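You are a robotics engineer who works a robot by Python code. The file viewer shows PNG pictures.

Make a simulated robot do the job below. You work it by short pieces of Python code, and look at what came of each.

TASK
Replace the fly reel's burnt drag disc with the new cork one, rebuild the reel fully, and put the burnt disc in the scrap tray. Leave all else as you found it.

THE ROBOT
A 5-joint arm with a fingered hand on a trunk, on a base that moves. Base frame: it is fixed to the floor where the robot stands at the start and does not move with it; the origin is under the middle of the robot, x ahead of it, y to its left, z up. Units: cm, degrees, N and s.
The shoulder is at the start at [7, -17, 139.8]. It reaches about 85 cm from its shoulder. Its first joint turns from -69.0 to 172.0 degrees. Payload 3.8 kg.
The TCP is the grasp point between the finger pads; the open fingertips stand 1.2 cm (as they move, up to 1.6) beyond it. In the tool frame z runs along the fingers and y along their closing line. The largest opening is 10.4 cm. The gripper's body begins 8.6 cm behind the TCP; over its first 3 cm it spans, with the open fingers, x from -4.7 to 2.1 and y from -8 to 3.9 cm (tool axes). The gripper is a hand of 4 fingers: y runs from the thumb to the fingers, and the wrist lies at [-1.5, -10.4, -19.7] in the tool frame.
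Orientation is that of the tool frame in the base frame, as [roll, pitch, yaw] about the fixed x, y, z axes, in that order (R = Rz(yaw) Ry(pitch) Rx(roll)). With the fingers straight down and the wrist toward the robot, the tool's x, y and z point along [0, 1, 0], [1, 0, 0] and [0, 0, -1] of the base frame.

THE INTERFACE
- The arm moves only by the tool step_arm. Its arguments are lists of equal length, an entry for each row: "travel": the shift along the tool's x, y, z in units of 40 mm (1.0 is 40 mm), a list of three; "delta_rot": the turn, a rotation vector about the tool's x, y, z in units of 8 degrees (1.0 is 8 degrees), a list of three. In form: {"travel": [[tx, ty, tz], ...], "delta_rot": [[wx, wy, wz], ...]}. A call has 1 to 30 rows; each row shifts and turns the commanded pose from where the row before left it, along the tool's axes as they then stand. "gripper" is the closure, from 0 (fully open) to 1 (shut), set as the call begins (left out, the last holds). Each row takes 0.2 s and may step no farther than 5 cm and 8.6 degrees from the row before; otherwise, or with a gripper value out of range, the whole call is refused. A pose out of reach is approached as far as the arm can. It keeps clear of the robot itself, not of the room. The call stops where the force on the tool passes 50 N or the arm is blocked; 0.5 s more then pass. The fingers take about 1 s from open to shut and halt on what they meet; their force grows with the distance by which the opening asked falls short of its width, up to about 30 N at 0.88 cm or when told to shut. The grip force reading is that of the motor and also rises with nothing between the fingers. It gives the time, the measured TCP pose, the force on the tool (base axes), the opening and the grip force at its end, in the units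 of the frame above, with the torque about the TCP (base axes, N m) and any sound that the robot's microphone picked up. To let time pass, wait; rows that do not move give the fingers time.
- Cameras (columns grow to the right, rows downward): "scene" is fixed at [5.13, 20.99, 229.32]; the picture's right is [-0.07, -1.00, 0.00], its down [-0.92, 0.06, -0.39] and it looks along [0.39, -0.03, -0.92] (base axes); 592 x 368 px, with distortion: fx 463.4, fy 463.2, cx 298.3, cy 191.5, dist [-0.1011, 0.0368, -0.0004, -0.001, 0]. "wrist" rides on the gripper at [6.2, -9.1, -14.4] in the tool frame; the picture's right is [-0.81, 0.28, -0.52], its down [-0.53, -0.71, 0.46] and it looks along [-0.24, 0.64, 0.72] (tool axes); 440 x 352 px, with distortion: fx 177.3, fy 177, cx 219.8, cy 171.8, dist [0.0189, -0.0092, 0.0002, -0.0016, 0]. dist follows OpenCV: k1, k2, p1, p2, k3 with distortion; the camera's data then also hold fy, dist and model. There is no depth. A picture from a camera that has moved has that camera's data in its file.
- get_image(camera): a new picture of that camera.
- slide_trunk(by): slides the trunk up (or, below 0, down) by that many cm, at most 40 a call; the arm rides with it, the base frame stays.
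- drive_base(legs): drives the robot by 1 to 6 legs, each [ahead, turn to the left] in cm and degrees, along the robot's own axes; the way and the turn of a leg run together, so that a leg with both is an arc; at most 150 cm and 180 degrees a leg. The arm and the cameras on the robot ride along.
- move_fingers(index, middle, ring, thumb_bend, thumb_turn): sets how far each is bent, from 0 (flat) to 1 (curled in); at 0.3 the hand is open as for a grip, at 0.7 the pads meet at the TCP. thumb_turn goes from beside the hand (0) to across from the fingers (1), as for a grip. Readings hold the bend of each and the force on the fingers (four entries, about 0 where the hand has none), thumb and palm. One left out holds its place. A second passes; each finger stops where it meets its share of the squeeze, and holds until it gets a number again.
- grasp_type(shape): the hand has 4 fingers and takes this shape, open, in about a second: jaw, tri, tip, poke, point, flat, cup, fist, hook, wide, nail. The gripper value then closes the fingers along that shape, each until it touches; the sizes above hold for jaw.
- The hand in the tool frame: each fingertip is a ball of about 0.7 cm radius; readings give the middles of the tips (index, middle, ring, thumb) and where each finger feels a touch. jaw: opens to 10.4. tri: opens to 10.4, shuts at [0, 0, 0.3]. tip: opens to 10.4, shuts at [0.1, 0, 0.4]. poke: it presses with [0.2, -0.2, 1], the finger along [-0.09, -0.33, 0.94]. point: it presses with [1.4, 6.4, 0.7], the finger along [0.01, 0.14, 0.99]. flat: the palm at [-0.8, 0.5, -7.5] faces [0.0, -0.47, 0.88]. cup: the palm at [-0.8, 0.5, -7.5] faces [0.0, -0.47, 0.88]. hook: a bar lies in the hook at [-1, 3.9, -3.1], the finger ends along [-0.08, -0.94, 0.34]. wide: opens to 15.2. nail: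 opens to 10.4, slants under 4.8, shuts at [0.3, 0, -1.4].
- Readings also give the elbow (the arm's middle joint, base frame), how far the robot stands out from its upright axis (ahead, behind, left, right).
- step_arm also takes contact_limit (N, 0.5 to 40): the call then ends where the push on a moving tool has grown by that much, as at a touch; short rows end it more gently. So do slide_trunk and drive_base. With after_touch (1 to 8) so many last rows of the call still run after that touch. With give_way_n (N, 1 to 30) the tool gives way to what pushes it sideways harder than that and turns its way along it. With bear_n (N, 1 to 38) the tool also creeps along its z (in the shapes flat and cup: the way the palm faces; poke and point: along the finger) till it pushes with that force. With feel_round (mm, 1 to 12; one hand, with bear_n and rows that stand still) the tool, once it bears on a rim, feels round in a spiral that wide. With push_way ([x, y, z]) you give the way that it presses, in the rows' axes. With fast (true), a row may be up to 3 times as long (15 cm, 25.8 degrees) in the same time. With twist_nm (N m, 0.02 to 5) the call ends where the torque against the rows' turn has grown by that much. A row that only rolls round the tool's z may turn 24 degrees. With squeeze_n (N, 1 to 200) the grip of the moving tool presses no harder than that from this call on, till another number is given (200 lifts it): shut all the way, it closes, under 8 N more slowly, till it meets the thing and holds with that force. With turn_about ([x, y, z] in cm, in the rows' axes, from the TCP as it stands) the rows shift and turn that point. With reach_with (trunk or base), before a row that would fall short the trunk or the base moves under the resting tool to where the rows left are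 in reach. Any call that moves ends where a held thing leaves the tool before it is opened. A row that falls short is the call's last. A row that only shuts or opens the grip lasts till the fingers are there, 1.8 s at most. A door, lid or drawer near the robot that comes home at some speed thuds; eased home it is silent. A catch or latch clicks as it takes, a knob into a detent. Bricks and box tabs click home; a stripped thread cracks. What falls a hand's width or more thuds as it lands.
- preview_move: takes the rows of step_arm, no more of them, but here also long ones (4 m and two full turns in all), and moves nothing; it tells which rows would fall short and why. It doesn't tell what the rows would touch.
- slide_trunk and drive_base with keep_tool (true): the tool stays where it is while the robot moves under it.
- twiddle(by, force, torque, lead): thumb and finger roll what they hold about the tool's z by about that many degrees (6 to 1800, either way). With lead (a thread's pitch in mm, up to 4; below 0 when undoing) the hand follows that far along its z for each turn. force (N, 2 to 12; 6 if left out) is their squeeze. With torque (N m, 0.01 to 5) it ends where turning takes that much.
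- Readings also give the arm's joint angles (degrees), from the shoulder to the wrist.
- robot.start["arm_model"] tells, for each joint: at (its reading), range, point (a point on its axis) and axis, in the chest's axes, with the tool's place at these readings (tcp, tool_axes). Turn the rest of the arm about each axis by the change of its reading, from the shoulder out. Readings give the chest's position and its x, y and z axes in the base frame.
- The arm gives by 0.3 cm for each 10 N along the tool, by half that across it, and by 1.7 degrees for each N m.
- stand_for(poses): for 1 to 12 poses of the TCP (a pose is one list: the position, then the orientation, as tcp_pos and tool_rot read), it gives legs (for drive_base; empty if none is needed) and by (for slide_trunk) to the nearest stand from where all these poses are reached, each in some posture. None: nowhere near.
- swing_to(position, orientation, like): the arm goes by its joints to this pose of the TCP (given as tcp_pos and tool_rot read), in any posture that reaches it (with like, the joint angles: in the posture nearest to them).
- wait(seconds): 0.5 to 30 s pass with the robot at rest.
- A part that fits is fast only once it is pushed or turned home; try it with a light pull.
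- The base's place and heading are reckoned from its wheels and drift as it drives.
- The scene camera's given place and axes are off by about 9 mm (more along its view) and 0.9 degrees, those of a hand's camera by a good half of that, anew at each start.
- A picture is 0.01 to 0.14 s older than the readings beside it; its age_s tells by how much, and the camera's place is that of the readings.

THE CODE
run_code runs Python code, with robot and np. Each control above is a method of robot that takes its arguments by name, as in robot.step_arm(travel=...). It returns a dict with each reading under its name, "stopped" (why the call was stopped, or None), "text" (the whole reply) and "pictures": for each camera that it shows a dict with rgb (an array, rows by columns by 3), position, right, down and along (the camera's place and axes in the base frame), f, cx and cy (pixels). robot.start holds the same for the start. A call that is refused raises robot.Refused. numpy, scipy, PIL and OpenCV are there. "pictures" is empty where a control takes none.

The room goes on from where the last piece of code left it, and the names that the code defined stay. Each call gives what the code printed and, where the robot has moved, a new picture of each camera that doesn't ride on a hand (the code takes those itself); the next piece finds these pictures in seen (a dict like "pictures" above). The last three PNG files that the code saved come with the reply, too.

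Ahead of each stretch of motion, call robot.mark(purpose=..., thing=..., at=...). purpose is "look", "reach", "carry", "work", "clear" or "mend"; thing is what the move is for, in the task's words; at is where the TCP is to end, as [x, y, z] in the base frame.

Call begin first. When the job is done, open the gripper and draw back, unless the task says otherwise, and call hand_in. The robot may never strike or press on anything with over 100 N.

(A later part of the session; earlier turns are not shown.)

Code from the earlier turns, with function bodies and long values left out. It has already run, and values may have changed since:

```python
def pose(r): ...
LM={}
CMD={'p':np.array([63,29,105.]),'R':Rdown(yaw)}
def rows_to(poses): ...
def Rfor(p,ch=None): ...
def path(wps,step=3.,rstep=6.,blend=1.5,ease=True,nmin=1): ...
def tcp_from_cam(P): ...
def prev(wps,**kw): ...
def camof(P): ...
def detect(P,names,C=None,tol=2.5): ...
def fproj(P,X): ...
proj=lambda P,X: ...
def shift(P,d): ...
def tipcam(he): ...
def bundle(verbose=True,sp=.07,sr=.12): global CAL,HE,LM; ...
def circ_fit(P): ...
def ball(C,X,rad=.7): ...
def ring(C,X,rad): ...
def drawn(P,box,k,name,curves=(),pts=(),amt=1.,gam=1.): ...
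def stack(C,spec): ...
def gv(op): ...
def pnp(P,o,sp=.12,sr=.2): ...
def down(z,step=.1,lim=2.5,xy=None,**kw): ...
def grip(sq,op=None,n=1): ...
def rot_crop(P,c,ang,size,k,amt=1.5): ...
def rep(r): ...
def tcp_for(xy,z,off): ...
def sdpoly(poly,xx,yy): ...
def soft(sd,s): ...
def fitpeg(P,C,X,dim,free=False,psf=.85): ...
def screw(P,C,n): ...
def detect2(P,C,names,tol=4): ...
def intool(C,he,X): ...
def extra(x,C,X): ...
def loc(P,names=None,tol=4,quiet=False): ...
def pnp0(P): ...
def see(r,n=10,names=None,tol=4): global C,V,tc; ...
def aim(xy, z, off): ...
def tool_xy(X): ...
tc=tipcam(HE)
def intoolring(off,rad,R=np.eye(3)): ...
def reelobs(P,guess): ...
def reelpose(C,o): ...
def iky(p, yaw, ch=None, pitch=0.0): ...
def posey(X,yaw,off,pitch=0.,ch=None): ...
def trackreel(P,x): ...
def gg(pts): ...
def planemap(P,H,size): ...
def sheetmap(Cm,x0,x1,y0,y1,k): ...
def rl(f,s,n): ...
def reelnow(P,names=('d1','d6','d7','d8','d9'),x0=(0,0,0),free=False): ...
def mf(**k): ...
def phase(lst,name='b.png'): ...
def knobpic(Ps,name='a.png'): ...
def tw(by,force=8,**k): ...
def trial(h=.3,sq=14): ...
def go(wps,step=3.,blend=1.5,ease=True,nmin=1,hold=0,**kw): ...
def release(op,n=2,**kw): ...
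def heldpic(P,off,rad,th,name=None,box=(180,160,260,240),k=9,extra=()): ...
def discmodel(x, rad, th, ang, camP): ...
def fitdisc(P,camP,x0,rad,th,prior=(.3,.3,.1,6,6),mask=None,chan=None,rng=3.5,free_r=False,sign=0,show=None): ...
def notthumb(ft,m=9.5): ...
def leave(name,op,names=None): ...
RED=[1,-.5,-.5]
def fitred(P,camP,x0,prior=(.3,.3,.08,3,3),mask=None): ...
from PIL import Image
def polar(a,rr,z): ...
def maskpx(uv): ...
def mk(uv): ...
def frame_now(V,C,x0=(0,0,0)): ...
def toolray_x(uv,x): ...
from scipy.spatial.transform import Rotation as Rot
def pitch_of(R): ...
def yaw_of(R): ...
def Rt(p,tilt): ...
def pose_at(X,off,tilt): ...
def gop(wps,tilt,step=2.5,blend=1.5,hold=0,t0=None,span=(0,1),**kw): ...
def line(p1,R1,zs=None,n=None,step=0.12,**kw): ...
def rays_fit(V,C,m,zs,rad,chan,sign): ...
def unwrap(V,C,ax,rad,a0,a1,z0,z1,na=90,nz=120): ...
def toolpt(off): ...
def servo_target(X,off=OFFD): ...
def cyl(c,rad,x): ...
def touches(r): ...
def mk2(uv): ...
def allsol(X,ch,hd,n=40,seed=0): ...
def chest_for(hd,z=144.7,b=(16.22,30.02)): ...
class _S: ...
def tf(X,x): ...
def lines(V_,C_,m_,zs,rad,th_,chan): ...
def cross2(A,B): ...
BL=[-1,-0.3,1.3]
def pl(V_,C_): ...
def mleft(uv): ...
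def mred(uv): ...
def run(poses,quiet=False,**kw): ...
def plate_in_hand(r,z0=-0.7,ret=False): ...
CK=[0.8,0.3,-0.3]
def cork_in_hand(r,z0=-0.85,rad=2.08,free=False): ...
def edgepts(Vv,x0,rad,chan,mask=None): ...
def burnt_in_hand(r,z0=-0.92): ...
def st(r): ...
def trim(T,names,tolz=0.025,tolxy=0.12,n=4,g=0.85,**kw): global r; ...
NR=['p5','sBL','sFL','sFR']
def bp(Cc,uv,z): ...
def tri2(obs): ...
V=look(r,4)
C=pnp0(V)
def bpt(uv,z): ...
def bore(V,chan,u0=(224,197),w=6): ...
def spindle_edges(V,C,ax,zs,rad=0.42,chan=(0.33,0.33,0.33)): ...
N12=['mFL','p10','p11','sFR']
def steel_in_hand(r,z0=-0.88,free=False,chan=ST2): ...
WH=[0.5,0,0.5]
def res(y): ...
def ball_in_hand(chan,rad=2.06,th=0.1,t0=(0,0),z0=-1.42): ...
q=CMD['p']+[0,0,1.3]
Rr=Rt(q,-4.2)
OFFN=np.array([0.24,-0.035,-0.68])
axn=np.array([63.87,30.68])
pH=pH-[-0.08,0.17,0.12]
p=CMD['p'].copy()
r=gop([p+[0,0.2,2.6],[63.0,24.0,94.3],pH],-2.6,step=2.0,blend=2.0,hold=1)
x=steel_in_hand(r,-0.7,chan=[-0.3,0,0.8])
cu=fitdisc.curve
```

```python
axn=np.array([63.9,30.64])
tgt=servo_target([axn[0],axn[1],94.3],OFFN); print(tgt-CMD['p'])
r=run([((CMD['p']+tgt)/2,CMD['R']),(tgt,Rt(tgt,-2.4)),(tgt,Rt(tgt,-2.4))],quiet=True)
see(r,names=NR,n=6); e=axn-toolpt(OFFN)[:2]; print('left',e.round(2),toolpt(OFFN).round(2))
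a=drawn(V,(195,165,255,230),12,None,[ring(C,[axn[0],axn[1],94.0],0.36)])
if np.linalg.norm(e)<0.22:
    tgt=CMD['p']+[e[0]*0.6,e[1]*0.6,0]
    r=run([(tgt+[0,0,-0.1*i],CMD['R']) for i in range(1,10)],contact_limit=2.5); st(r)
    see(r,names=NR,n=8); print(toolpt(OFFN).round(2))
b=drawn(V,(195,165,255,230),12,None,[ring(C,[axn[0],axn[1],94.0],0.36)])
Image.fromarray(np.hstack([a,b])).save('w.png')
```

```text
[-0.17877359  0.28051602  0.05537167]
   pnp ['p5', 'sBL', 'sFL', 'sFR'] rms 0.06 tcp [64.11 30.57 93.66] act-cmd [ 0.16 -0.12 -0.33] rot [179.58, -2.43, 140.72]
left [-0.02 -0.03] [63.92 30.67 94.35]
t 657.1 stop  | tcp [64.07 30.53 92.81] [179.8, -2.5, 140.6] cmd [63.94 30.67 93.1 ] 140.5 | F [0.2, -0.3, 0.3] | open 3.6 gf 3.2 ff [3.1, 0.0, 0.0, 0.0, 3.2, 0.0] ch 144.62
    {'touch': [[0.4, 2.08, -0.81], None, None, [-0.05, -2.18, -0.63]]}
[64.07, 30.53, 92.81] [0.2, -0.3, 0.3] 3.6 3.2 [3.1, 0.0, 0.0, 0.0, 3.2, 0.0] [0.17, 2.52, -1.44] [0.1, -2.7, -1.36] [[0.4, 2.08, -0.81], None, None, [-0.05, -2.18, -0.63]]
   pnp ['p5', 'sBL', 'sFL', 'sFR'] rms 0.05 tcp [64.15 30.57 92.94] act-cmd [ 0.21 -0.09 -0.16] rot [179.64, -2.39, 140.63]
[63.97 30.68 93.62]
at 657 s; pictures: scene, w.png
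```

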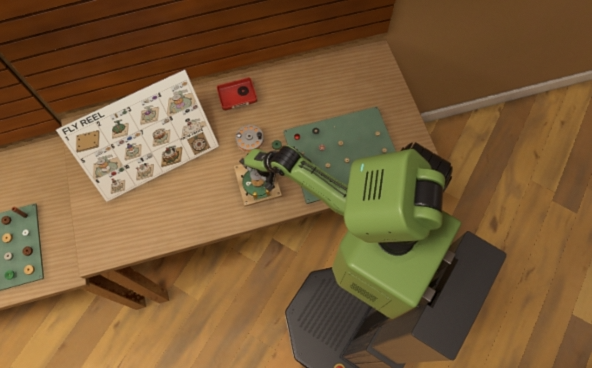

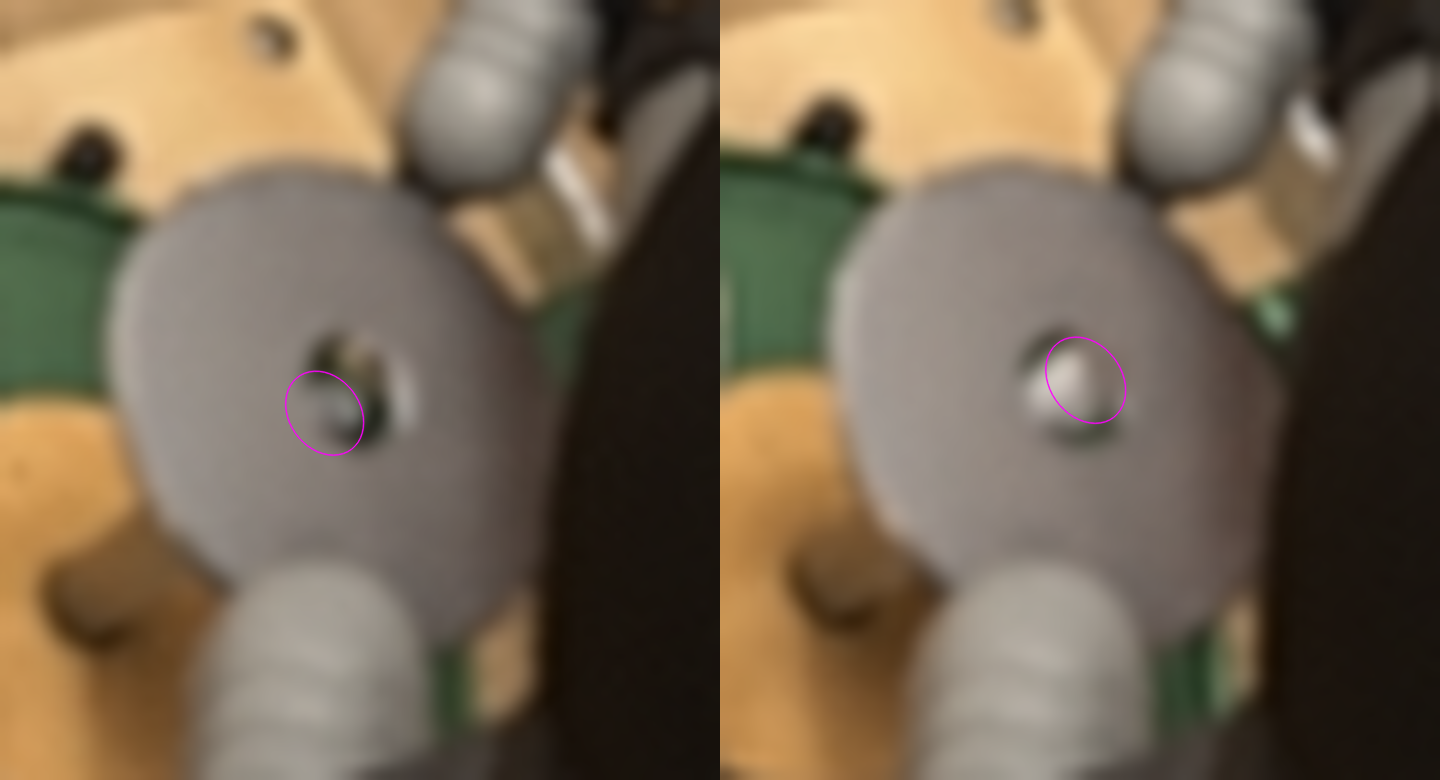

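```python
def slide_down(zu,OFFN,tilt=-2.4,lim=3):
    tgt=servo_target([axn[0],axn[1],zu],OFFN); p=CMD['p'].copy(); Rr=Rt(tgt,tilt)
    dz=p[2]-toolpt(OFFN)[2]
    zs=np.r_[np.arange(p[2]-0.2,92.0+dz,-0.2),np.arange(91.8+dz,tgt[2]+0.15,-0.38),tgt[2]]
    zs=zs[zs<p[2]]
    return run([(np.r_[tgt[:2],z],Rr) for z in zs],contact_limit=lim,quiet=True)
r=slide_down(89.3,OFFN); st(r)
see(r,names=NR,n=6); print(toolpt(OFFN).round(2))
a=drawn(V,(165,155,265,245),7,None,[])
if not r['stopped'] and toolpt(OFFN)[2]<89.6:
    robot.mark(purpose="clear",thing="upper steel drag disc",at=list(CMD['p']))
    r=release(4.4,n=2); st(r)
    see(r,names=NR,n=8)
    x=fitdisc(V,C,np.array([63.88,30.65,89.15]),2.06,0.2,prior=(0.4,0.4,0.01,10,10),chan=[-0.3,0,0.8],sign=-1,free_r=True,mask=notthumb(r['fingertips']))
b=drawn(V,(165,155,265,245),7,None,[fitdisc.curve])
Image.fromarray(np.hstack([a,b])).save('w.png')
```

```text
[63.91, 30.47, 88.56] [-0.9, 0.6, -0.4] 3.43 4.7 [5.1, 0.0, 0.0, 0.0, 5.6, 0.0] [0.17, 2.39, -1.29] [0.05, -2.59, -1.43] [[-0.17, 2.02, -0.7], None, None, [0.12, -2.08, -0.78]]
   pnp ['p5', 'sFL', 'sFR'] rms 0.08 tcp [64.07 30.58 88.54] act-cmd [ 0.19 -0.05 -0.23] rot [179.75, -2.51, 140.67]
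[63.88 30.68 89.23]
[63.91, 30.47, 88.57] [0.02, 0.12, -0.09] 4.25 0.0 [0.1, 0.0, 0.1, 0.0, 0.0, 0.1] [0.09, 2.91, -1.35] [0.12, -3.0, -1.48] None
   pnp ['p5', 'sFL', 'sFR'] rms 0.06 tcp [64.06 30.57 88.51] act-cmd [ 0.18 -0.06 -0.26] rot [179.76, -2.5, 140.66]
   disc [63.96 30.62 89.15] tilt [-0.9  1.2] r 2.08 n 52 med 0.09
at 662 s; pictures: scene, w.png
```

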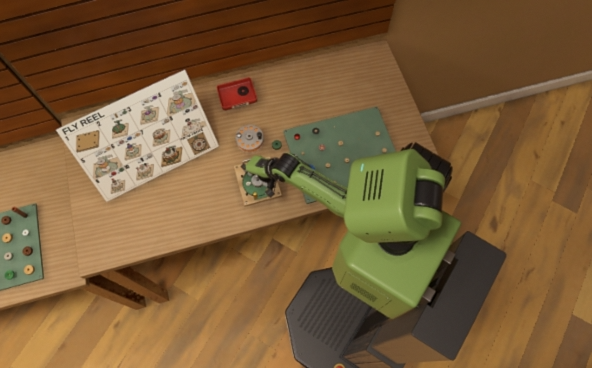

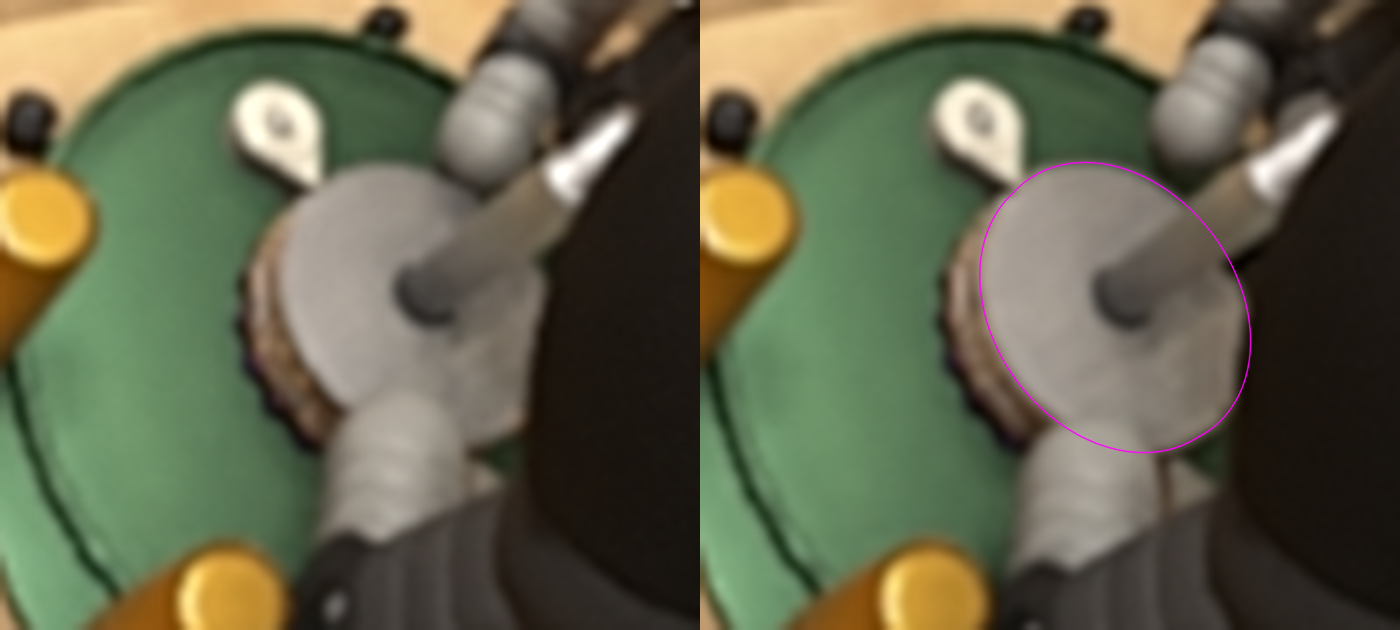

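```python
CMD['p']=CMD['p']+[0.08,-0.08,-0.33]; CMD['R']=CMD['R']@Rot.from_rotvec([-np.radians(0.35),0,0]).as_matrix()
pH,RH=pose_at([60.06,12.02,88.6],[0.24,-0.05,-0.70],-3.0); print(pH,yaw_of(RH))
robot.mark(purpose="reach",thing="top cork drag disc",at=list(pH-[0,0,0.78]))
p=CMD['p'].copy()
r=line([p[0]+0.03,p[1],92.0],Rt([p[0],p[1],92.0],-2.4),step=0.9,quiet=True)
r=gop([[p[0]+0.03,p[1],94.6],[62.6,23.0,94.3],[pH[0]+0.2,pH[1]+1.2,90.5],pH],-3.0,step=2.6,blend=1.2,hold=1)
N13=['sFR','mFL','p11','p12']
see(r,names=N13,n=8)
x=fitdisc(V,C,np.array([60.06,12.02,87.85]),2.07,0.22,prior=(0.4,0.4,0.01,3,3),chan=CK,sign=-1,free_r=True,mask=notthumb(r['fingertips']))
print(tool_xy(x[:3]))
drawn(V,(165,155,265,255),9,'w.png',[fitdisc.curve],pts=proj(C,[LM['p13']+[0,0,0.45]]));
```

```text
[60.22631872 11.89326785 87.88839825] 128.858844432067
t 666.0 stop  | tcp [60.22 11.71 88.2 ] [-179.9, -3.0, 129.1] cmd [60.23 11.89 87.89] 128.9 | F [0.6, 0.3, 0.0] | open 4.29 gf 0.1 ff [0.0, 0.0, 0.1, 0.0, 0.1, 0.0] ch 144.62
   pnp ['sFR', 'mFL', 'p11'] rms 0.13 tcp [60.17 11.8  88.32] act-cmd [-0.05 -0.09  0.44] rot [179.98, -3.07, 129.14]
   disc [60.22 12.04 87.85] tilt [-0.6  1.5] r 2.11 n 76 med 0.07
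[0.13 0.19 0.48]
at 666 s; pictures: scene, w.png
```

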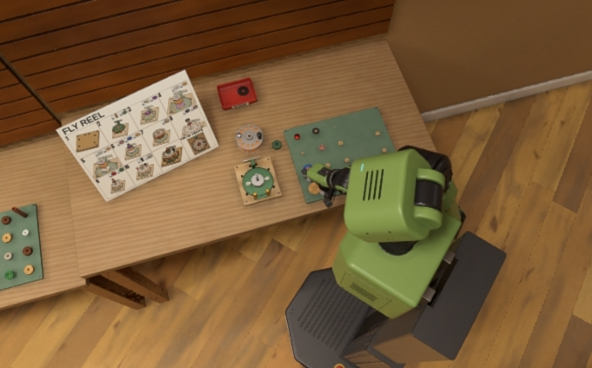

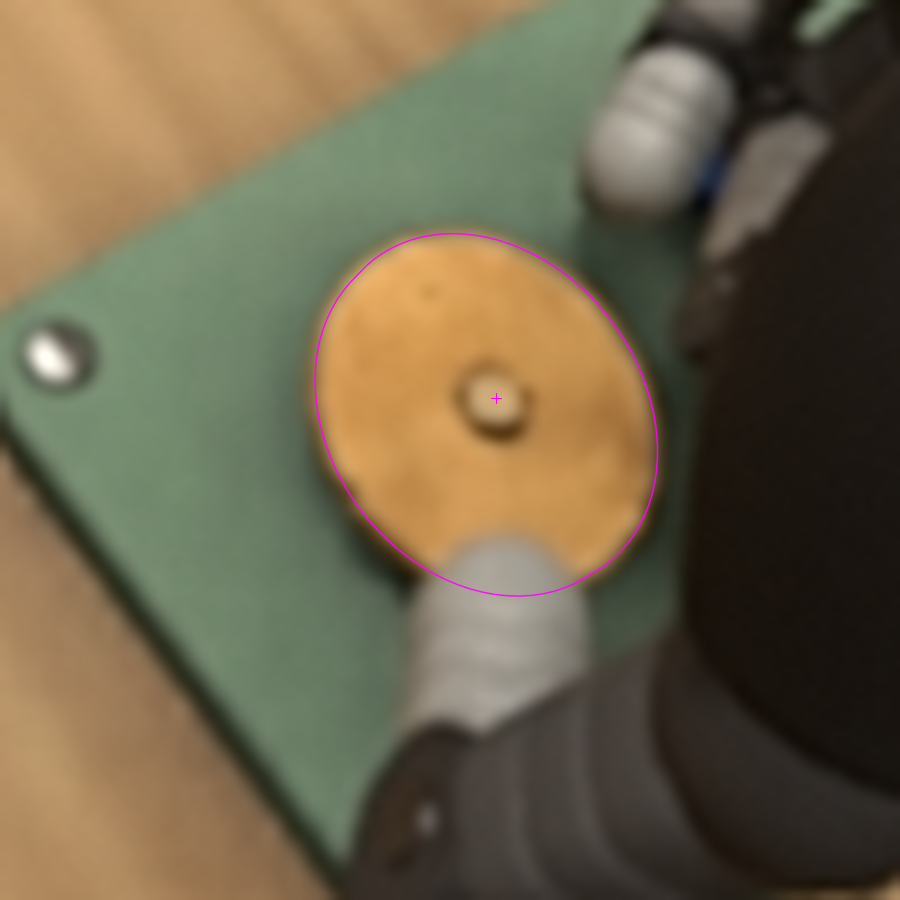

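```python
XC=np.array([60.09,12.03,87.84])
T=XC-C['tR']@np.array([0.24,-0.05,-0.74])
tgt=CMD['p']+(T-C['tp'])+[0,0,0.06]
r=line(tgt,CMD['R'],step=0.3,quiet=True)
see(r,names=N13); print(T)
trim(T,N13,tolz=0.05,tolxy=0.16,n=2,g=0.9)
x=fitdisc(V,C,XC+[0,0,0.23],2.07,0.0,prior=(0.4,0.4,0.01,3,3),chan=CK,sign=-1,mask=notthumb(r['fingertips'])); print(tool_xy(x[:3]))
if abs(C['tp'][2]-T[2])<0.07:
    r=run([(CMD['p'],CMD['R'])]*2,gripper=gv(3.1),squeeze_n=5,quiet=True); st(r)
    see(r,names=N13,n=6)
def top_in_hand(chan,z0=-0.95,rad=2.07):
    return fitdisc(V,tc,np.array([0.22,-0.05,z0,0,0]),rad,0.0,prior=(0.5,0.5,0.01,30,30),chan=chan,sign=-1,mask=notthumb(r['fingertips']))
x=top_in_hand(CK)
drawn(V,(170,150,270,250),8,'w.png',[fitdisc.curve]);
```

```text
pnp ['sFR', 'mFL', 'p11'] rms 0.06 tcp [60.3  11.89 87.15] act-cmd [-0.01 -0.12  0.44] rot [-179.86, -3.14, 129.17]
[60.25526512 11.90660686 87.08822771]
   pnp ['sFR', 'mFL', 'p11'] rms 0.08 tcp [60.3  11.91 87.08] act-cmd [-0.01 -0.09  0.42] rot [-179.87, -3.18, 129.19]
   disc [60.14 12.03 88.07] tilt [-0.8 -1.6] r 2.12 n 57 med 0.07
[ 0.25 -0.05 -0.98]
[60.28, 11.91, 87.04] [-0.13, -0.56, 1.07] 3.49 5.3 [5.2, 0.1, 0.0, 0.0, 5.4, 0.0] [0.17, 2.39, -1.42] [0.15, -2.6, -1.53] [[0.13, 2.02, -1.02], None, None, [0.09, -2.01, -0.95]]
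   pnp ['sFR', 'mFL', 'p11'] rms 0.08 tcp [60.29 11.99 87.07] act-cmd [-0.02 -0.01  0.41] rot [179.96, -3.12, 129.22]
   disc [ 0.22  0.05 -0.95] tilt [ 0.  -4.9] r 2.13 n 44 med 0.09
at 669 s; pictures: scene, w.png
```

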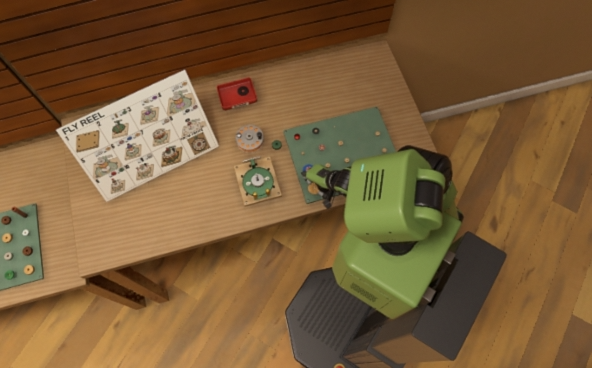

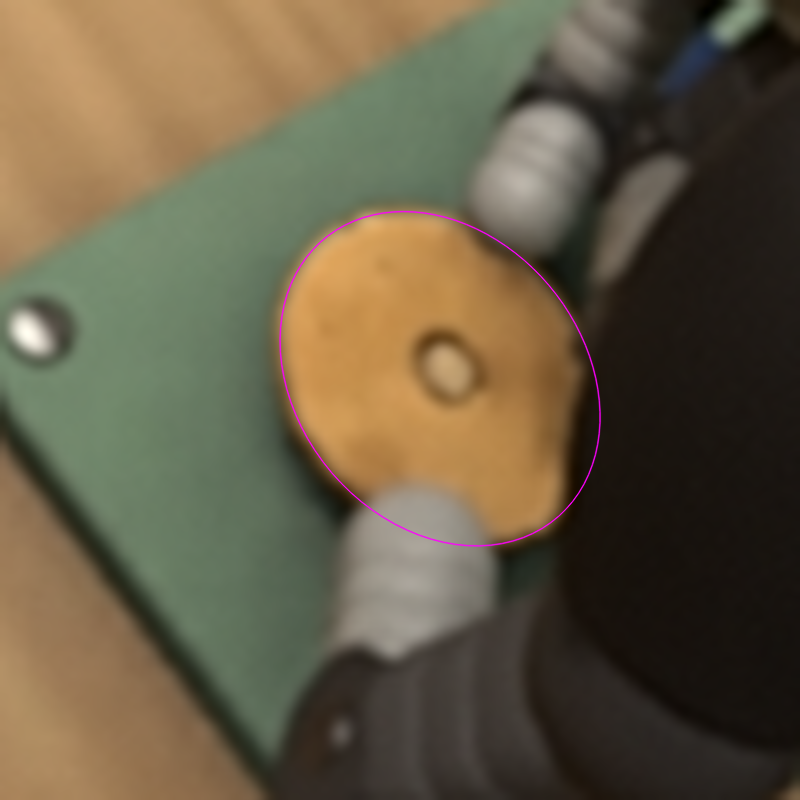

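```python
robot.mark(purpose="carry",thing="top cork drag disc",at=[64.05,30.55,88.7])
r=run([(CMD['p']+[0,0,h],CMD['R']) for h in (0.15,0.4,0.8,1.2)],quiet=True); st(r)
see(r,names=N13,n=6); x=top_in_hand(CK,rad=2.1)
r=robot.wait(seconds=0.8); st(r)
see(r,names=N13,n=6); x=top_in_hand(CK,rad=2.1)
drawn(V,(170,150,270,250),8,'w.png',[fitdisc.curve]);
```

```text
[60.3, 11.96, 88.09] [-0.6, -0.1, -0.5] 3.32 5.6 [6.4, 0.1, 0.0, 0.0, 4.0, 0.0] [0.19, 2.25, -1.46] [0.15, -2.52, -1.57] [[0.04, 2.1, -0.81], None, None, [-0.16, -2.0, -0.86]]
   pnp ['sFR', 'mFL', 'p11'] rms 0.10 tcp [60.34 12.02 88.12] act-cmd [0.03 0.02 0.26] rot [179.95, -3.06, 129.13]
   disc [ 0.3   0.01 -0.95] tilt [-2.  -8.4] r 2.10 n 42 med 0.09
[60.31, 11.96, 88.07] [0.1, 0.07, 0.23] 3.32 4.6 [6.4, 0.1, 0.0, 0.1, 4.0, 0.0] [0.19, 2.25, -1.46] [0.15, -2.52, -1.57] [[0.04, 2.19, -0.88], None, None, [-0.24, -2.0, -0.83]]
   pnp ['sFR', 'mFL', 'p11'] rms 0.07 tcp [60.36 12.05 88.15] act-cmd [0.05 0.04 0.29] rot [179.95, -3.03, 129.09]
   disc [ 0.3   0.01 -0.95] tilt [-2.1 -8.3] r 2.10 n 42 med 0.08
at 671 s; pictures: scene, w.png
```

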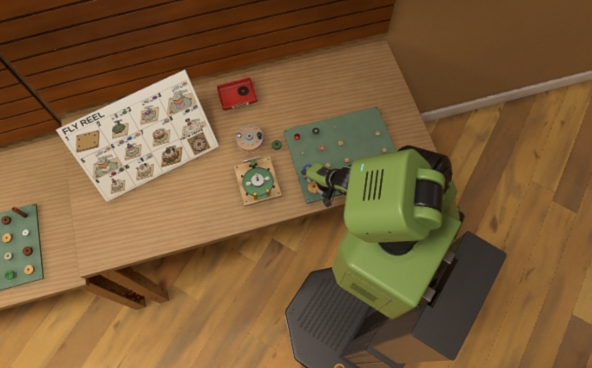

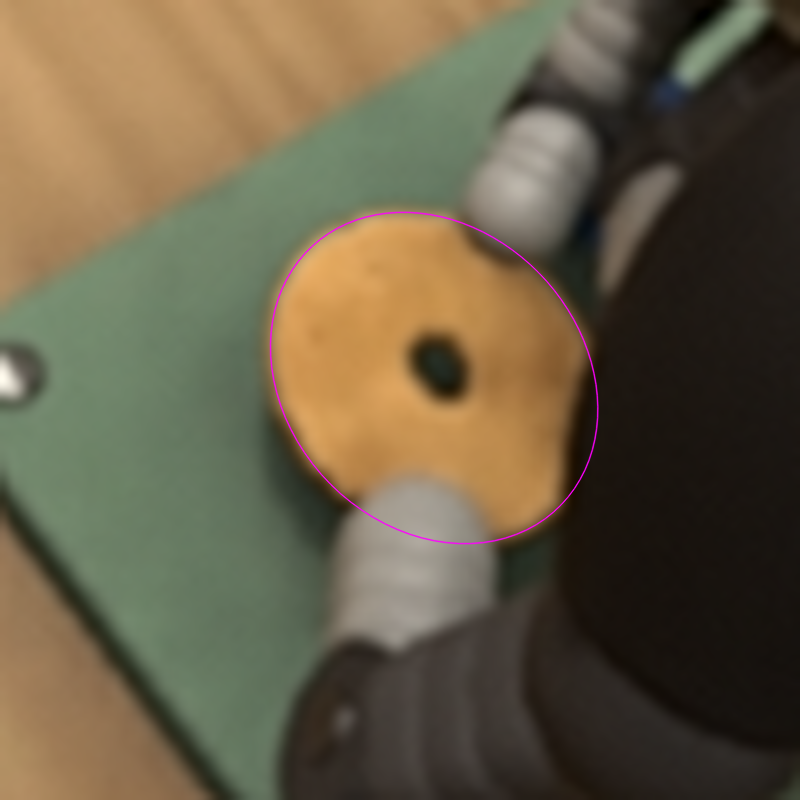

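```python
OFFN=np.array([0.27,0.0,-0.72])
pH,RH=pose_at([axn[0],axn[1],94.65],OFFN,-2.6); pH=pH-[0.07,-0.02,0.0]; print(pH)
p=CMD['p'].copy()
r=gop([p+[0.2,0.8,2.4],[63.2,25.0,94.2],pH],-2.6,step=2.0,blend=2.0,hold=1); st(r)
see(r,names=NR,n=8); u=bore(V,CK); print('bore',bpt(u,-0.95).round(2))
xs=fitdisc(V,C,np.array([63.9,30.62,89.15]),2.07,0.2,prior=(0.3,0.3,0.01,1,1),chan=[-0.1,0,0.8],sign=-1,mask=lambda uv:(uv[:,0]<204)|(uv[:,1]>236))
print('underside',toolpt(OFFN).round(2),spindle_edges(V,C,axn,[89.7,90.0,90.3])[0])
drawn(V,(165,160,260,250),10,'w.png',[fitdisc.curve,ring(C,[axn[0],axn[1],89.37],0.42),ring(C,[axn[0],axn[1],94.0],0.36)]);
```

```text
[64.01117109 30.50711174 93.91849319]
t 674.3 stop  | tcp [63.95 30.49 94.06] [-179.4, -3.0, 139.8] cmd [64.01 30.51 93.92] 140.0 | F [0.0, -0.4, 0.0] | open 3.31 gf 5.2 ff [9.4, 0.0, 0.0, 0.1, 3.9, 0.0] ch 144.66
    {'touch': [[0.15, 2.12, -0.92], None, None, [-0.11, -1.98, -0.77]]}
[63.95, 30.49, 94.06] [0.0, -0.4, 0.0] 3.31 5.2 [9.4, 0.0, 0.0, 0.1, 3.9, 0.0] [0.19, 2.25, -1.46] [0.2, -2.44, -1.58] [[0.15, 2.12, -0.92], None, None, [-0.11, -1.98, -0.77]]
   pnp ['p5', 'sBL', 'sFL', 'sFR'] rms 0.04 tcp [64.03 30.46 94.1 ] act-cmd [ 0.02 -0.05  0.18] rot [-179.49, -3.01, 139.87]
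bore [ 0.3   0.04 -0.95]
   disc [63.97 30.61 89.15] tilt [-0.3  0.3] r 2.07 n 49 med 0.08
underside [63.86 30.61 94.84] [(89.7, np.float64(-0.58), np.float64(0.4), np.float64(-0.09)), (90.0, np.float64(-0.5), np.float64(0.36), np.float64(-0.07)), (90.3, np.float64(-0.4), np.float64(0.36), np.float64(-0.02))]
at 674 s; pictures: scene, w.png
```

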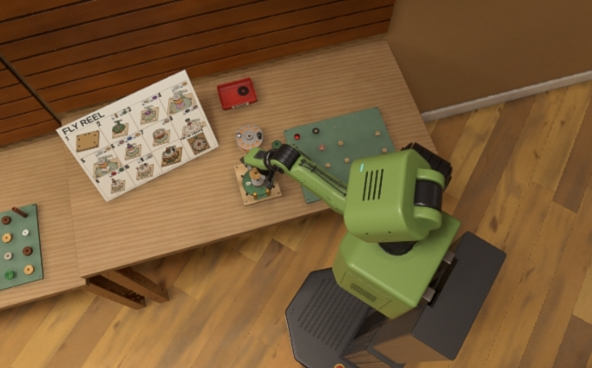

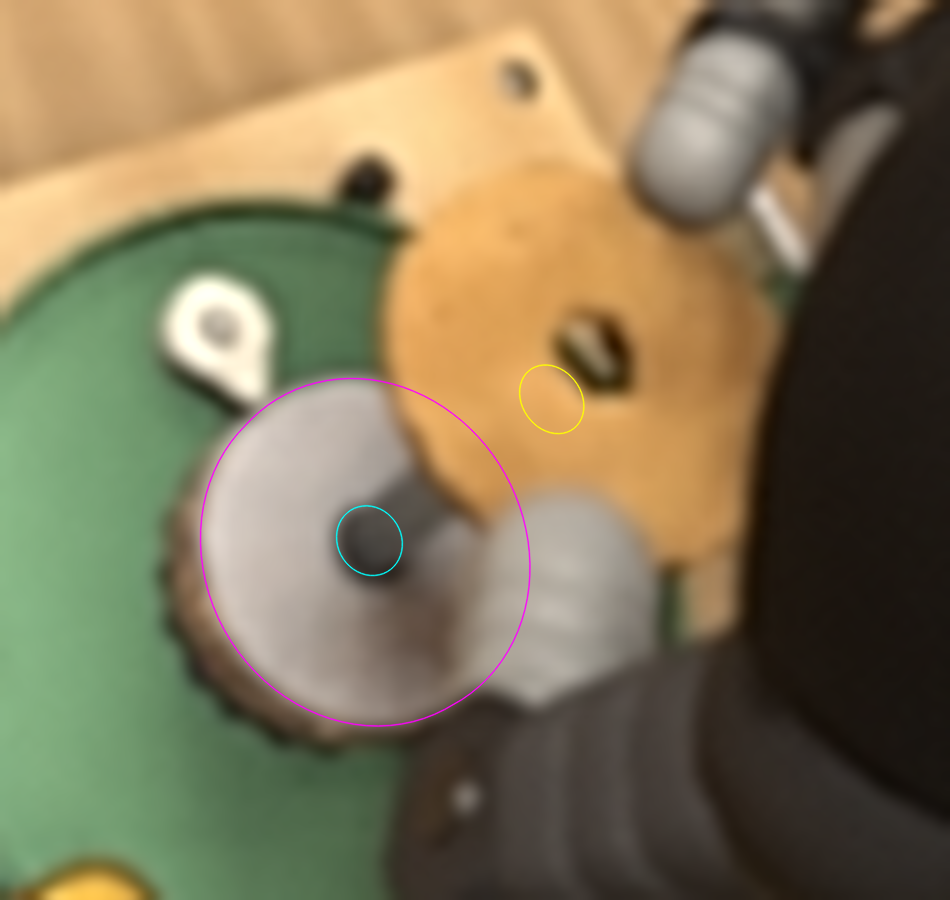

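```python
CMD['R']=CMD['R']@Rot.from_rotvec([np.radians(0.3),0,0]).as_matrix()
tgt=servo_target([axn[0],axn[1]-0.01,94.84],OFFN); Rr=Rt(tgt,-2.3)
r=run([(tgt+[0,0,-h],Rr) for h in (0.2,0.4,0.55,0.7,0.8,0.9,1.0,1.1,1.25,1.45)],contact_limit=2.5,quiet=True); st(r)
see(r,names=NR,n=6); print(toolpt(OFFN).round(2))
drawn(V,(195,165,255,230),12,'w.png',[ring(C,[axn[0],axn[1],94.0],0.36)]);
```

```text
[64.05, 30.51, 92.52] [0.4, 1.0, 0.8] 3.31 4.9 [9.4, 0.0, 0.1, 0.1, 4.0, 0.0] [0.19, 2.25, -1.46] [0.2, -2.44, -1.58] [[0.1, 2.11, -0.89], None, None, [-0.06, -1.96, -0.81]]
   pnp ['p5', 'sBL', 'sFL', 'sFR'] rms 0.04 tcp [64.14 30.51 92.52] act-cmd [ 0.08 -0.02  0.05] rot [-179.75, -2.61, 140.35]
[63.95 30.66 93.25]
at 677 s; pictures: scene, w.png
```

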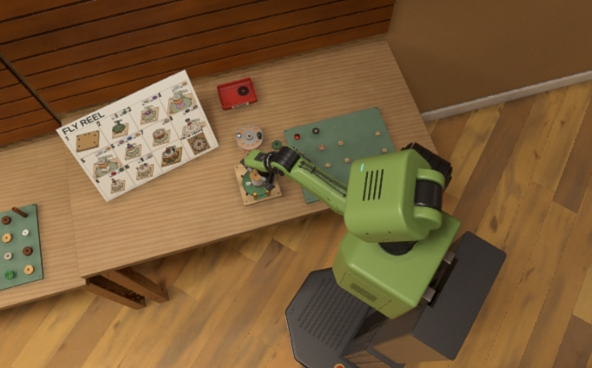

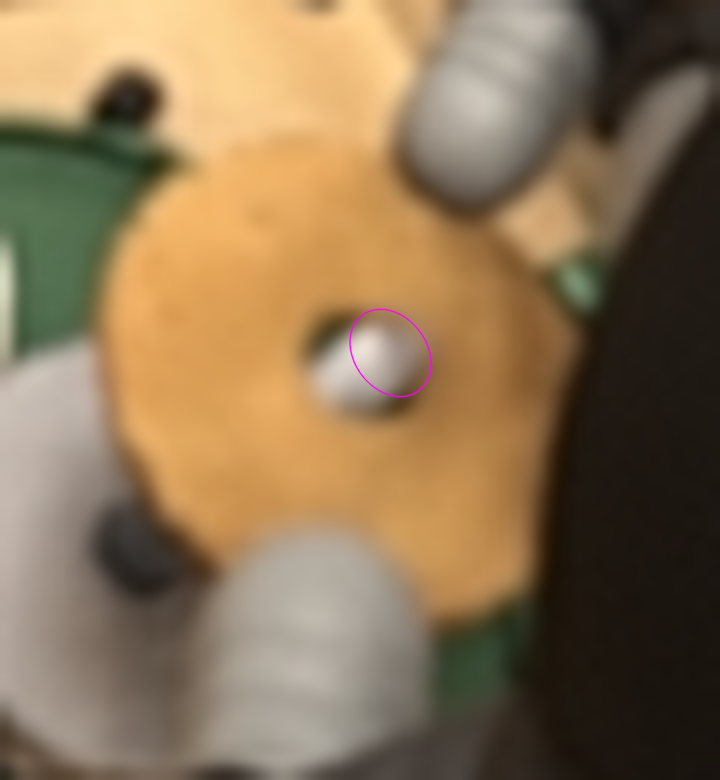

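```python
r=slide_down(89.5,OFFN); st(r)
see(r,names=NR,n=6); print(toolpt(OFFN).round(2))
a=drawn(V,(165,155,265,245),7,None,[])
if toolpt(OFFN)[2]<89.75:
    robot.mark(purpose="clear",thing="top cork drag disc",at=list(CMD['p']))
    r=release(4.5,n=3); st(r)
    see(r,names=NR,n=8)
    x=fitdisc(V,C,np.array([63.9,30.64,89.6]),2.1,0.0,prior=(0.4,0.4,0.01,10,10),chan=CK,sign=-1,free_r=True,mask=notthumb(r['fingertips']))
b=drawn(V,(165,155,265,245),7,None,[fitdisc.curve])
Image.fromarray(np.hstack([a,b])).save('w.png')
```

```text
t 678.0 stop stopped in row 4: the force on the tool changed by as much as was aske | tcp [64.11 30.55 92.27] [-179.7, -2.5, 140.3] cmd [64.   30.51 92.27] 140.2 | F [0.2, -0.8, 0.4] | open 3.31 gf 5.3 ff [9.7, 0.1, 0.0, 0.0, 4.3, 0.0] ch 144.66
    {'touch': [[0.16, 2.1, -0.94], None, None, [-0.1, -2.06, -0.85]]}
[64.11, 30.55, 92.27] [0.2, -0.8, 0.4] 3.31 5.3 [9.7, 0.1, 0.0, 0.0, 4.3, 0.0] [0.19, 2.25, -1.46] [0.2, -2.44, -1.58] [[0.16, 2.1, -0.94], None, None, [-0.1, -2.06, -0.85]]
   pnp ['p5', 'sBL', 'sFL', 'sFR'] rms 0.03 tcp [64.14 30.52 92.23] act-cmd [ 0.14  0.02 -0.04] rot [-179.86, -2.57, 140.37]
[63.95 30.68 92.96]
at 678 s; pictures: scene, w.png
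```

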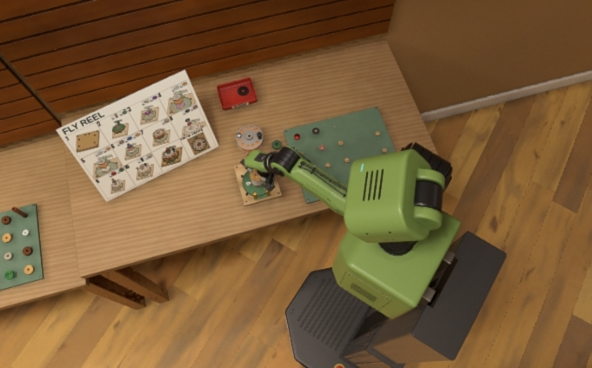

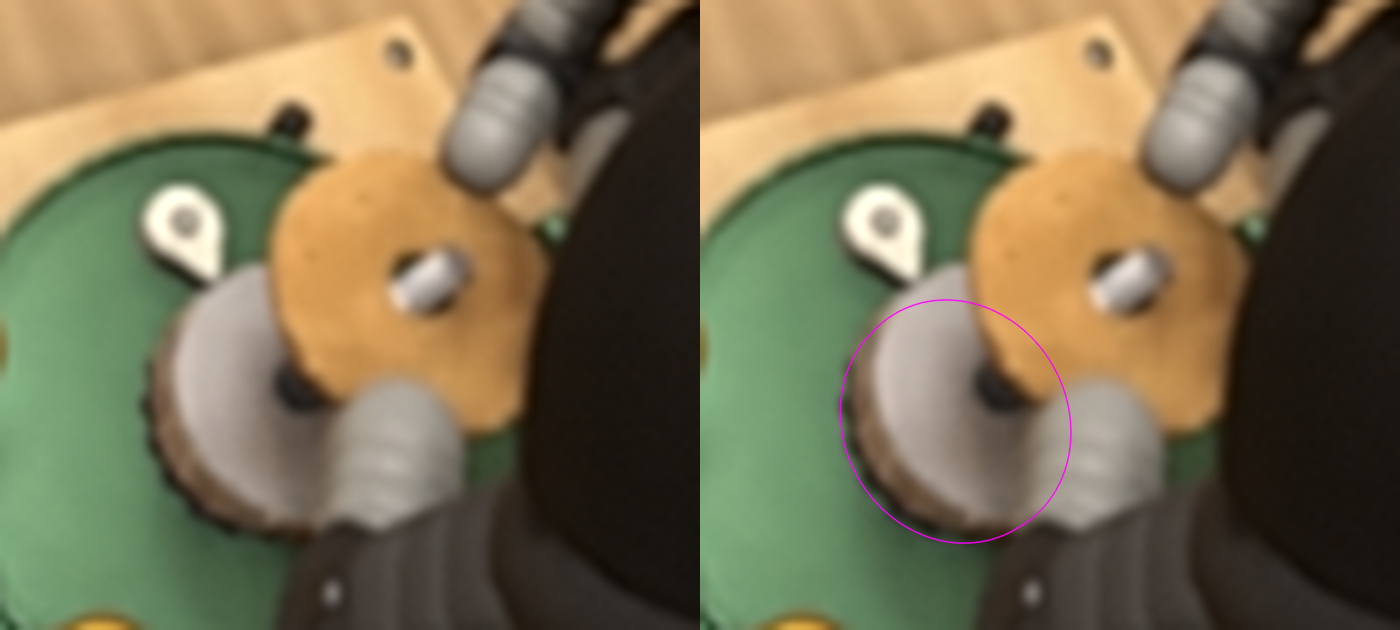

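```python
axn=np.array([63.96,30.60])
r=slide_down(89.5,OFFN); st(r)
see(r,names=NR,n=6); print(toolpt(OFFN).round(2))
a=drawn(V,(165,155,265,245),7,None,[])
if toolpt(OFFN)[2]<89.75:
    robot.mark(purpose="clear",thing="top cork drag disc",at=list(CMD['p']))
    r=release(4.5,n=3); st(r)
    see(r,names=NR,n=8)
    x=fitdisc(V,C,np.array([63.9,30.64,89.6]),2.1,0.0,prior=(0.4,0.4,0.01,10,10),chan=CK,sign=-1,free_r=True,mask=notthumb(r['fingertips']))
b=drawn(V,(165,155,265,245),7,None,[fitdisc.curve])
Image.fromarray(np.hstack([a,b])).save('w.png')
```

```text
[64.16, 30.17, 88.83] [-1.7, 1.0, -1.1] 2.82 0.7 [3.5, 0.2, 0.0, 0.0, 2.1, 0.1] [0.22, 2.03, -1.43] [0.23, -2.28, -1.5] [[-0.03, 1.61, -0.79], None, None, [-0.15, -1.82, -0.8]]
   pnp ['p5', 'sBL', 'sFL', 'sFR'] rms 0.09 tcp [64.16 30.37 88.83] act-cmd [ 0.15 -0.05  0.02] rot [-179.82, -2.51, 140.26]
[63.98 30.53 89.56]
[64.21, 30.18, 88.83] [-0.25, 0.27, 0.19] 4.45 0.1 [0.1, 0.0, 0.0, 0.0, 0.0, 0.0] [0.08, 2.88, -1.45] [0.12, -3.01, -1.43] None
   pnp ['p5', 'sBL', 'sFL', 'sFR'] rms 0.10 tcp [64.21 30.39 88.83] act-cmd [ 0.21 -0.04  0.02] rot [-179.79, -2.48, 140.23]
   disc [64.14 30.7  89.6 ] tilt [0.1 0.6] r 2.11 n 55 med 0.10
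at 683 s; pictures: scene, w.png
```

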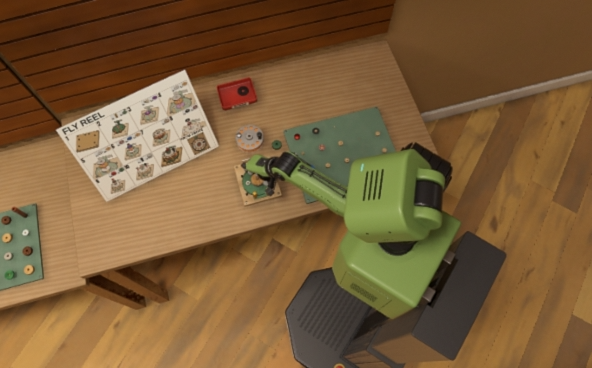

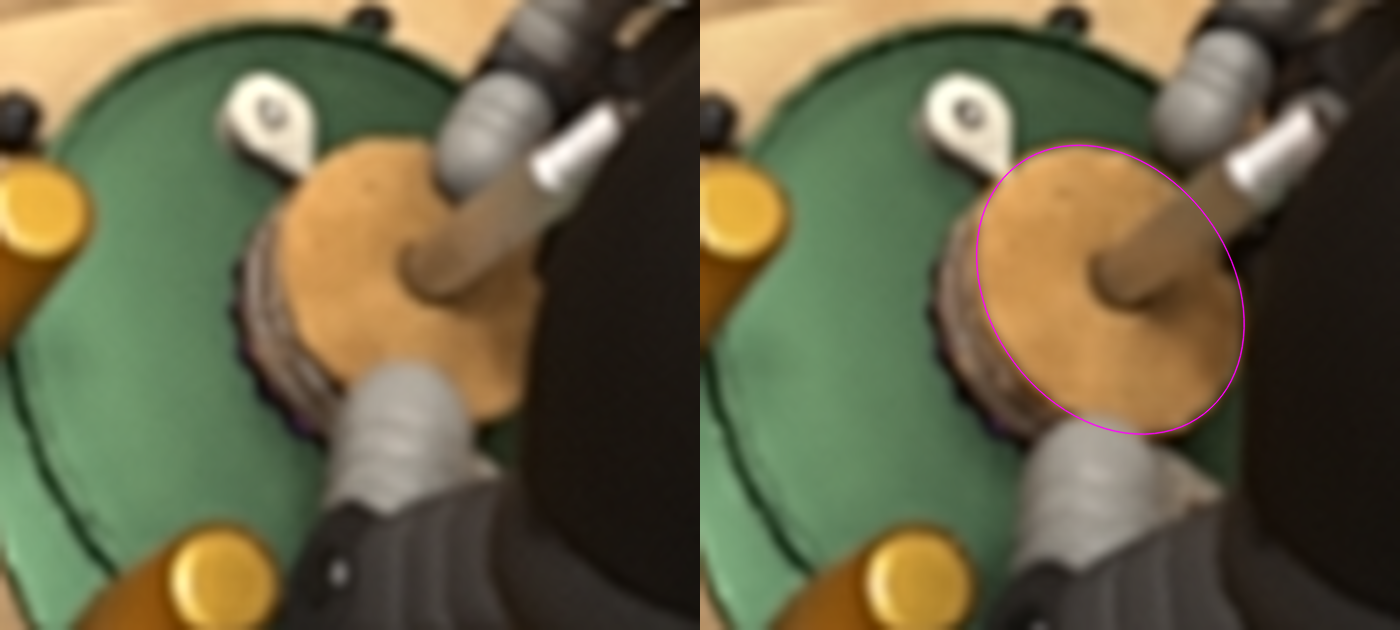

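```python
pH,RH=pose_at([66.68,13.49,88.75],[0.22,-0.06,-0.66],-6.0); pH=pH-[0.03,-0.05,0.2]; print(pH,yaw_of(RH))
robot.mark(purpose="reach",thing="blue pressure plate with the lower bearing",at=list(pH-[0,0,0.9]))
p=CMD['p'].copy()
r=line([p[0]+0.05,p[1]+0.05,92.2],Rt([p[0],p[1],92.2],-2.4),step=0.9,quiet=True,gripper=gv(4.3))
r=gop([[p[0]+0.05,p[1]+0.05,94.6],[65.3,23.5,94.3],[pH[0]-0.1,pH[1]+1.0,90.8],pH],-6.0,step=2.4,blend=1.2,hold=1)
N9=['p12','p13','sBL','sFR','mFL']
see(r,names=N9,n=10)
xp=fitdisc(V,C,np.array([66.6,13.49,87.85]),2.0,0.28,prior=(0.4,0.4,0.01,3,3),chan=BL,sign=-1,free_r=True,mask=notthumb(r['fingertips'])); c1=fitdisc.curve
xb=fitdisc(V,C,np.array([66.78,13.47,88.66]),0.93,0.0,prior=(0.4,0.4,0.01,3,3),chan=RED,sign=-1,free_r=True); c2=fitdisc.curve
print(tool_xy(xp[:3]),tool_xy(xb[:3]),LM['p9'])
drawn(V,(180,165,260,245),11,'w.png',[c1,c2],pts=proj(C,[LM['p9']+[0,0,0.45]]));
```

```text
[66.7720766  13.43452697 87.87060855] 117.33988054566431
t 686.7 stop  | tcp [67.15 13.42 87.75] [-179.9, -5.9, 117.6] cmd [66.77 13.43 87.87] 117.5 | F [0.8, 0.2, -0.8] | open 4.37 gf 0.0 ff [0.0, 0.0, 0.1, 0.0, 0.0, 0.0] ch 144.66
   pnp ['sBL', 'sFR', 'mFL'] rms 0.16 tcp [67.07 13.45 87.86] act-cmd [ 0.3   0.01 -0.01] rot [-179.73, -5.81, 117.82]
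   disc [66.86 13.46 87.85] tilt [-1.3  1. ] r 2.09 n 59 med 0.06
   disc [66.88 13.45 88.66] tilt [ 0.3 -1.3] r 0.93 n 90 med 0.07
[ 0.11 -0.18  0.02] [ 0.17 -0.17 -0.79] [66.72786819 13.48953085 87.83833525]
at 687 s; pictures: scene, w.png
```

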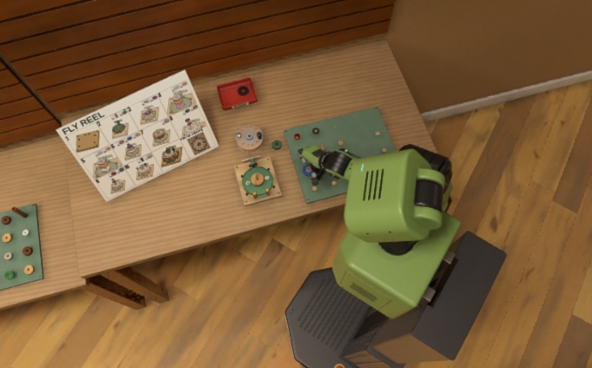

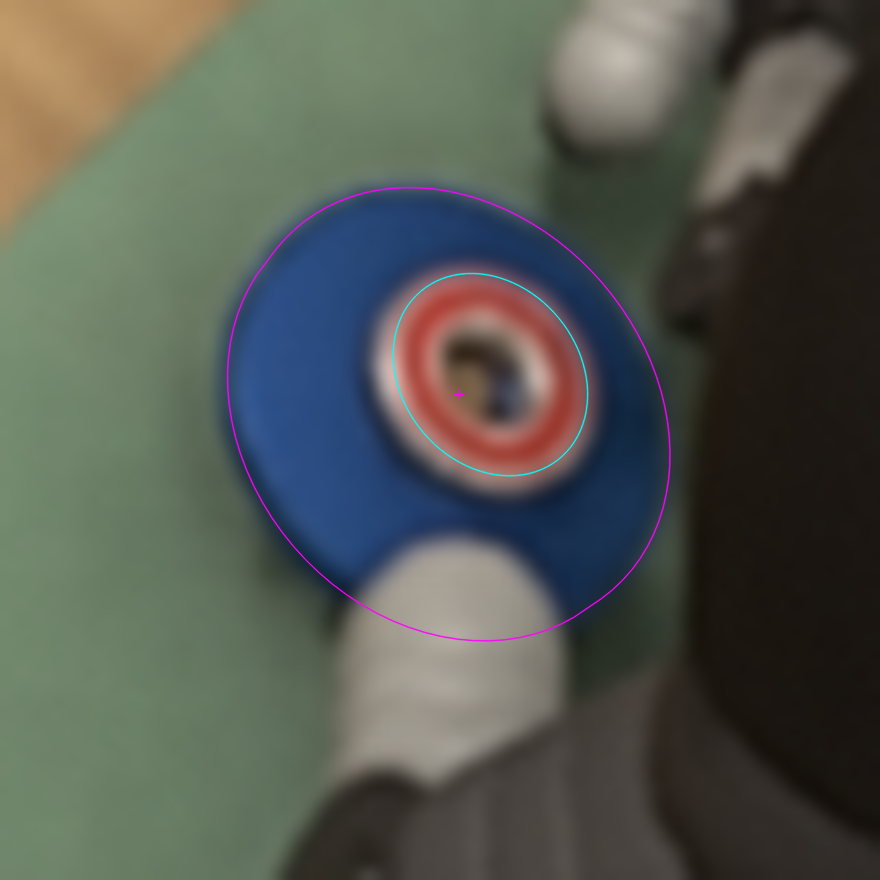

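```python
XC=np.array([66.85,13.46,87.84])
T=XC-C['tR']@np.array([0.2,-0.06,-0.66])
tgt=CMD['p']+(T-C['tp'])
r=line(tgt,CMD['R'],step=0.25,quiet=True)
see(r,names=N9); print(T)
trim(T,N9,tolz=0.05,tolxy=0.16,n=2,g=0.9)
xp=fitdisc(V,C,XC,2.07,0.28,prior=(0.4,0.4,0.01,3,3),chan=BL,sign=-1,mask=notthumb(r['fingertips'])); print(tool_xy(xp[:3]))
if abs(C['tp'][2]-T[2])<0.08:
    r=run([(CMD['p'],CMD['R'])]*2,gripper=gv(3.0),squeeze_n=5,quiet=True); st(r)
    see(r,names=N9,n=6)
def pb_in_hand(z0=-0.62):
    xp=fitdisc(V,tc,np.array([0.2,-0.06,z0,0,-6]),2.07,0.28,prior=(0.5,0.5,0.01,30,30),chan=BL,sign=-1,mask=notthumb(r['fingertips'])); c1=fitdisc.curve
    xb=fitdisc(V,tc,np.array([0.3,-0.06,z0-0.81,0,-6]),0.93,0.0,prior=(0.5,0.5,0.01,30,30),chan=RED,sign=-1); c2=fitdisc.curve
    return xp,xb,[c1,c2]
xp,xb,cs=pb_in_hand(-0.66)
drawn(V,(180,160,260,240),10,'w.png',cs);
```

```text
pnp ['sBL', 'sFR', 'mFL'] rms 0.15 tcp [66.98 13.36 87.25] act-cmd [0.31 0.   0.07] rot [-179.58, -5.9, 117.86]
[66.96201446 13.36968541 87.16287665]
   pnp ['sBL', 'sFR', 'mFL'] rms 0.18 tcp [66.97 13.37 87.16] act-cmd [0.31 0.01 0.06] rot [-179.61, -5.88, 117.88]
   disc [66.87 13.46 87.84] tilt [-2.  -0.7] r 2.07 n 55 med 0.07
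[ 0.2  -0.05 -0.66]
[66.97, 13.36, 87.09] [-0.29, -0.31, 0.51] 3.62 4.8 [5.3, 0.0, 0.0, 0.0, 6.0, 0.0] [0.19, 2.45, -1.35] [0.26, -2.62, -1.55] [[0.04, 1.92, -1.1], None, None, [-0.04, -2.05, -0.94]]
   pnp ['sBL', 'sFR', 'mFL'] rms 0.14 tcp [66.96 13.37 87.2 ] act-cmd [0.29 0.01 0.09] rot [-179.62, -5.91, 117.89]
   disc [ 0.23  0.09 -0.66] tilt [ 0.3 -7.6] r 2.07 n 44 med 0.06
   disc [ 0.32  0.08 -1.47] tilt [-0.7 -5.3] r 0.93 n 90 med 0.07
at 689 s; pictures: scene, w.png
```

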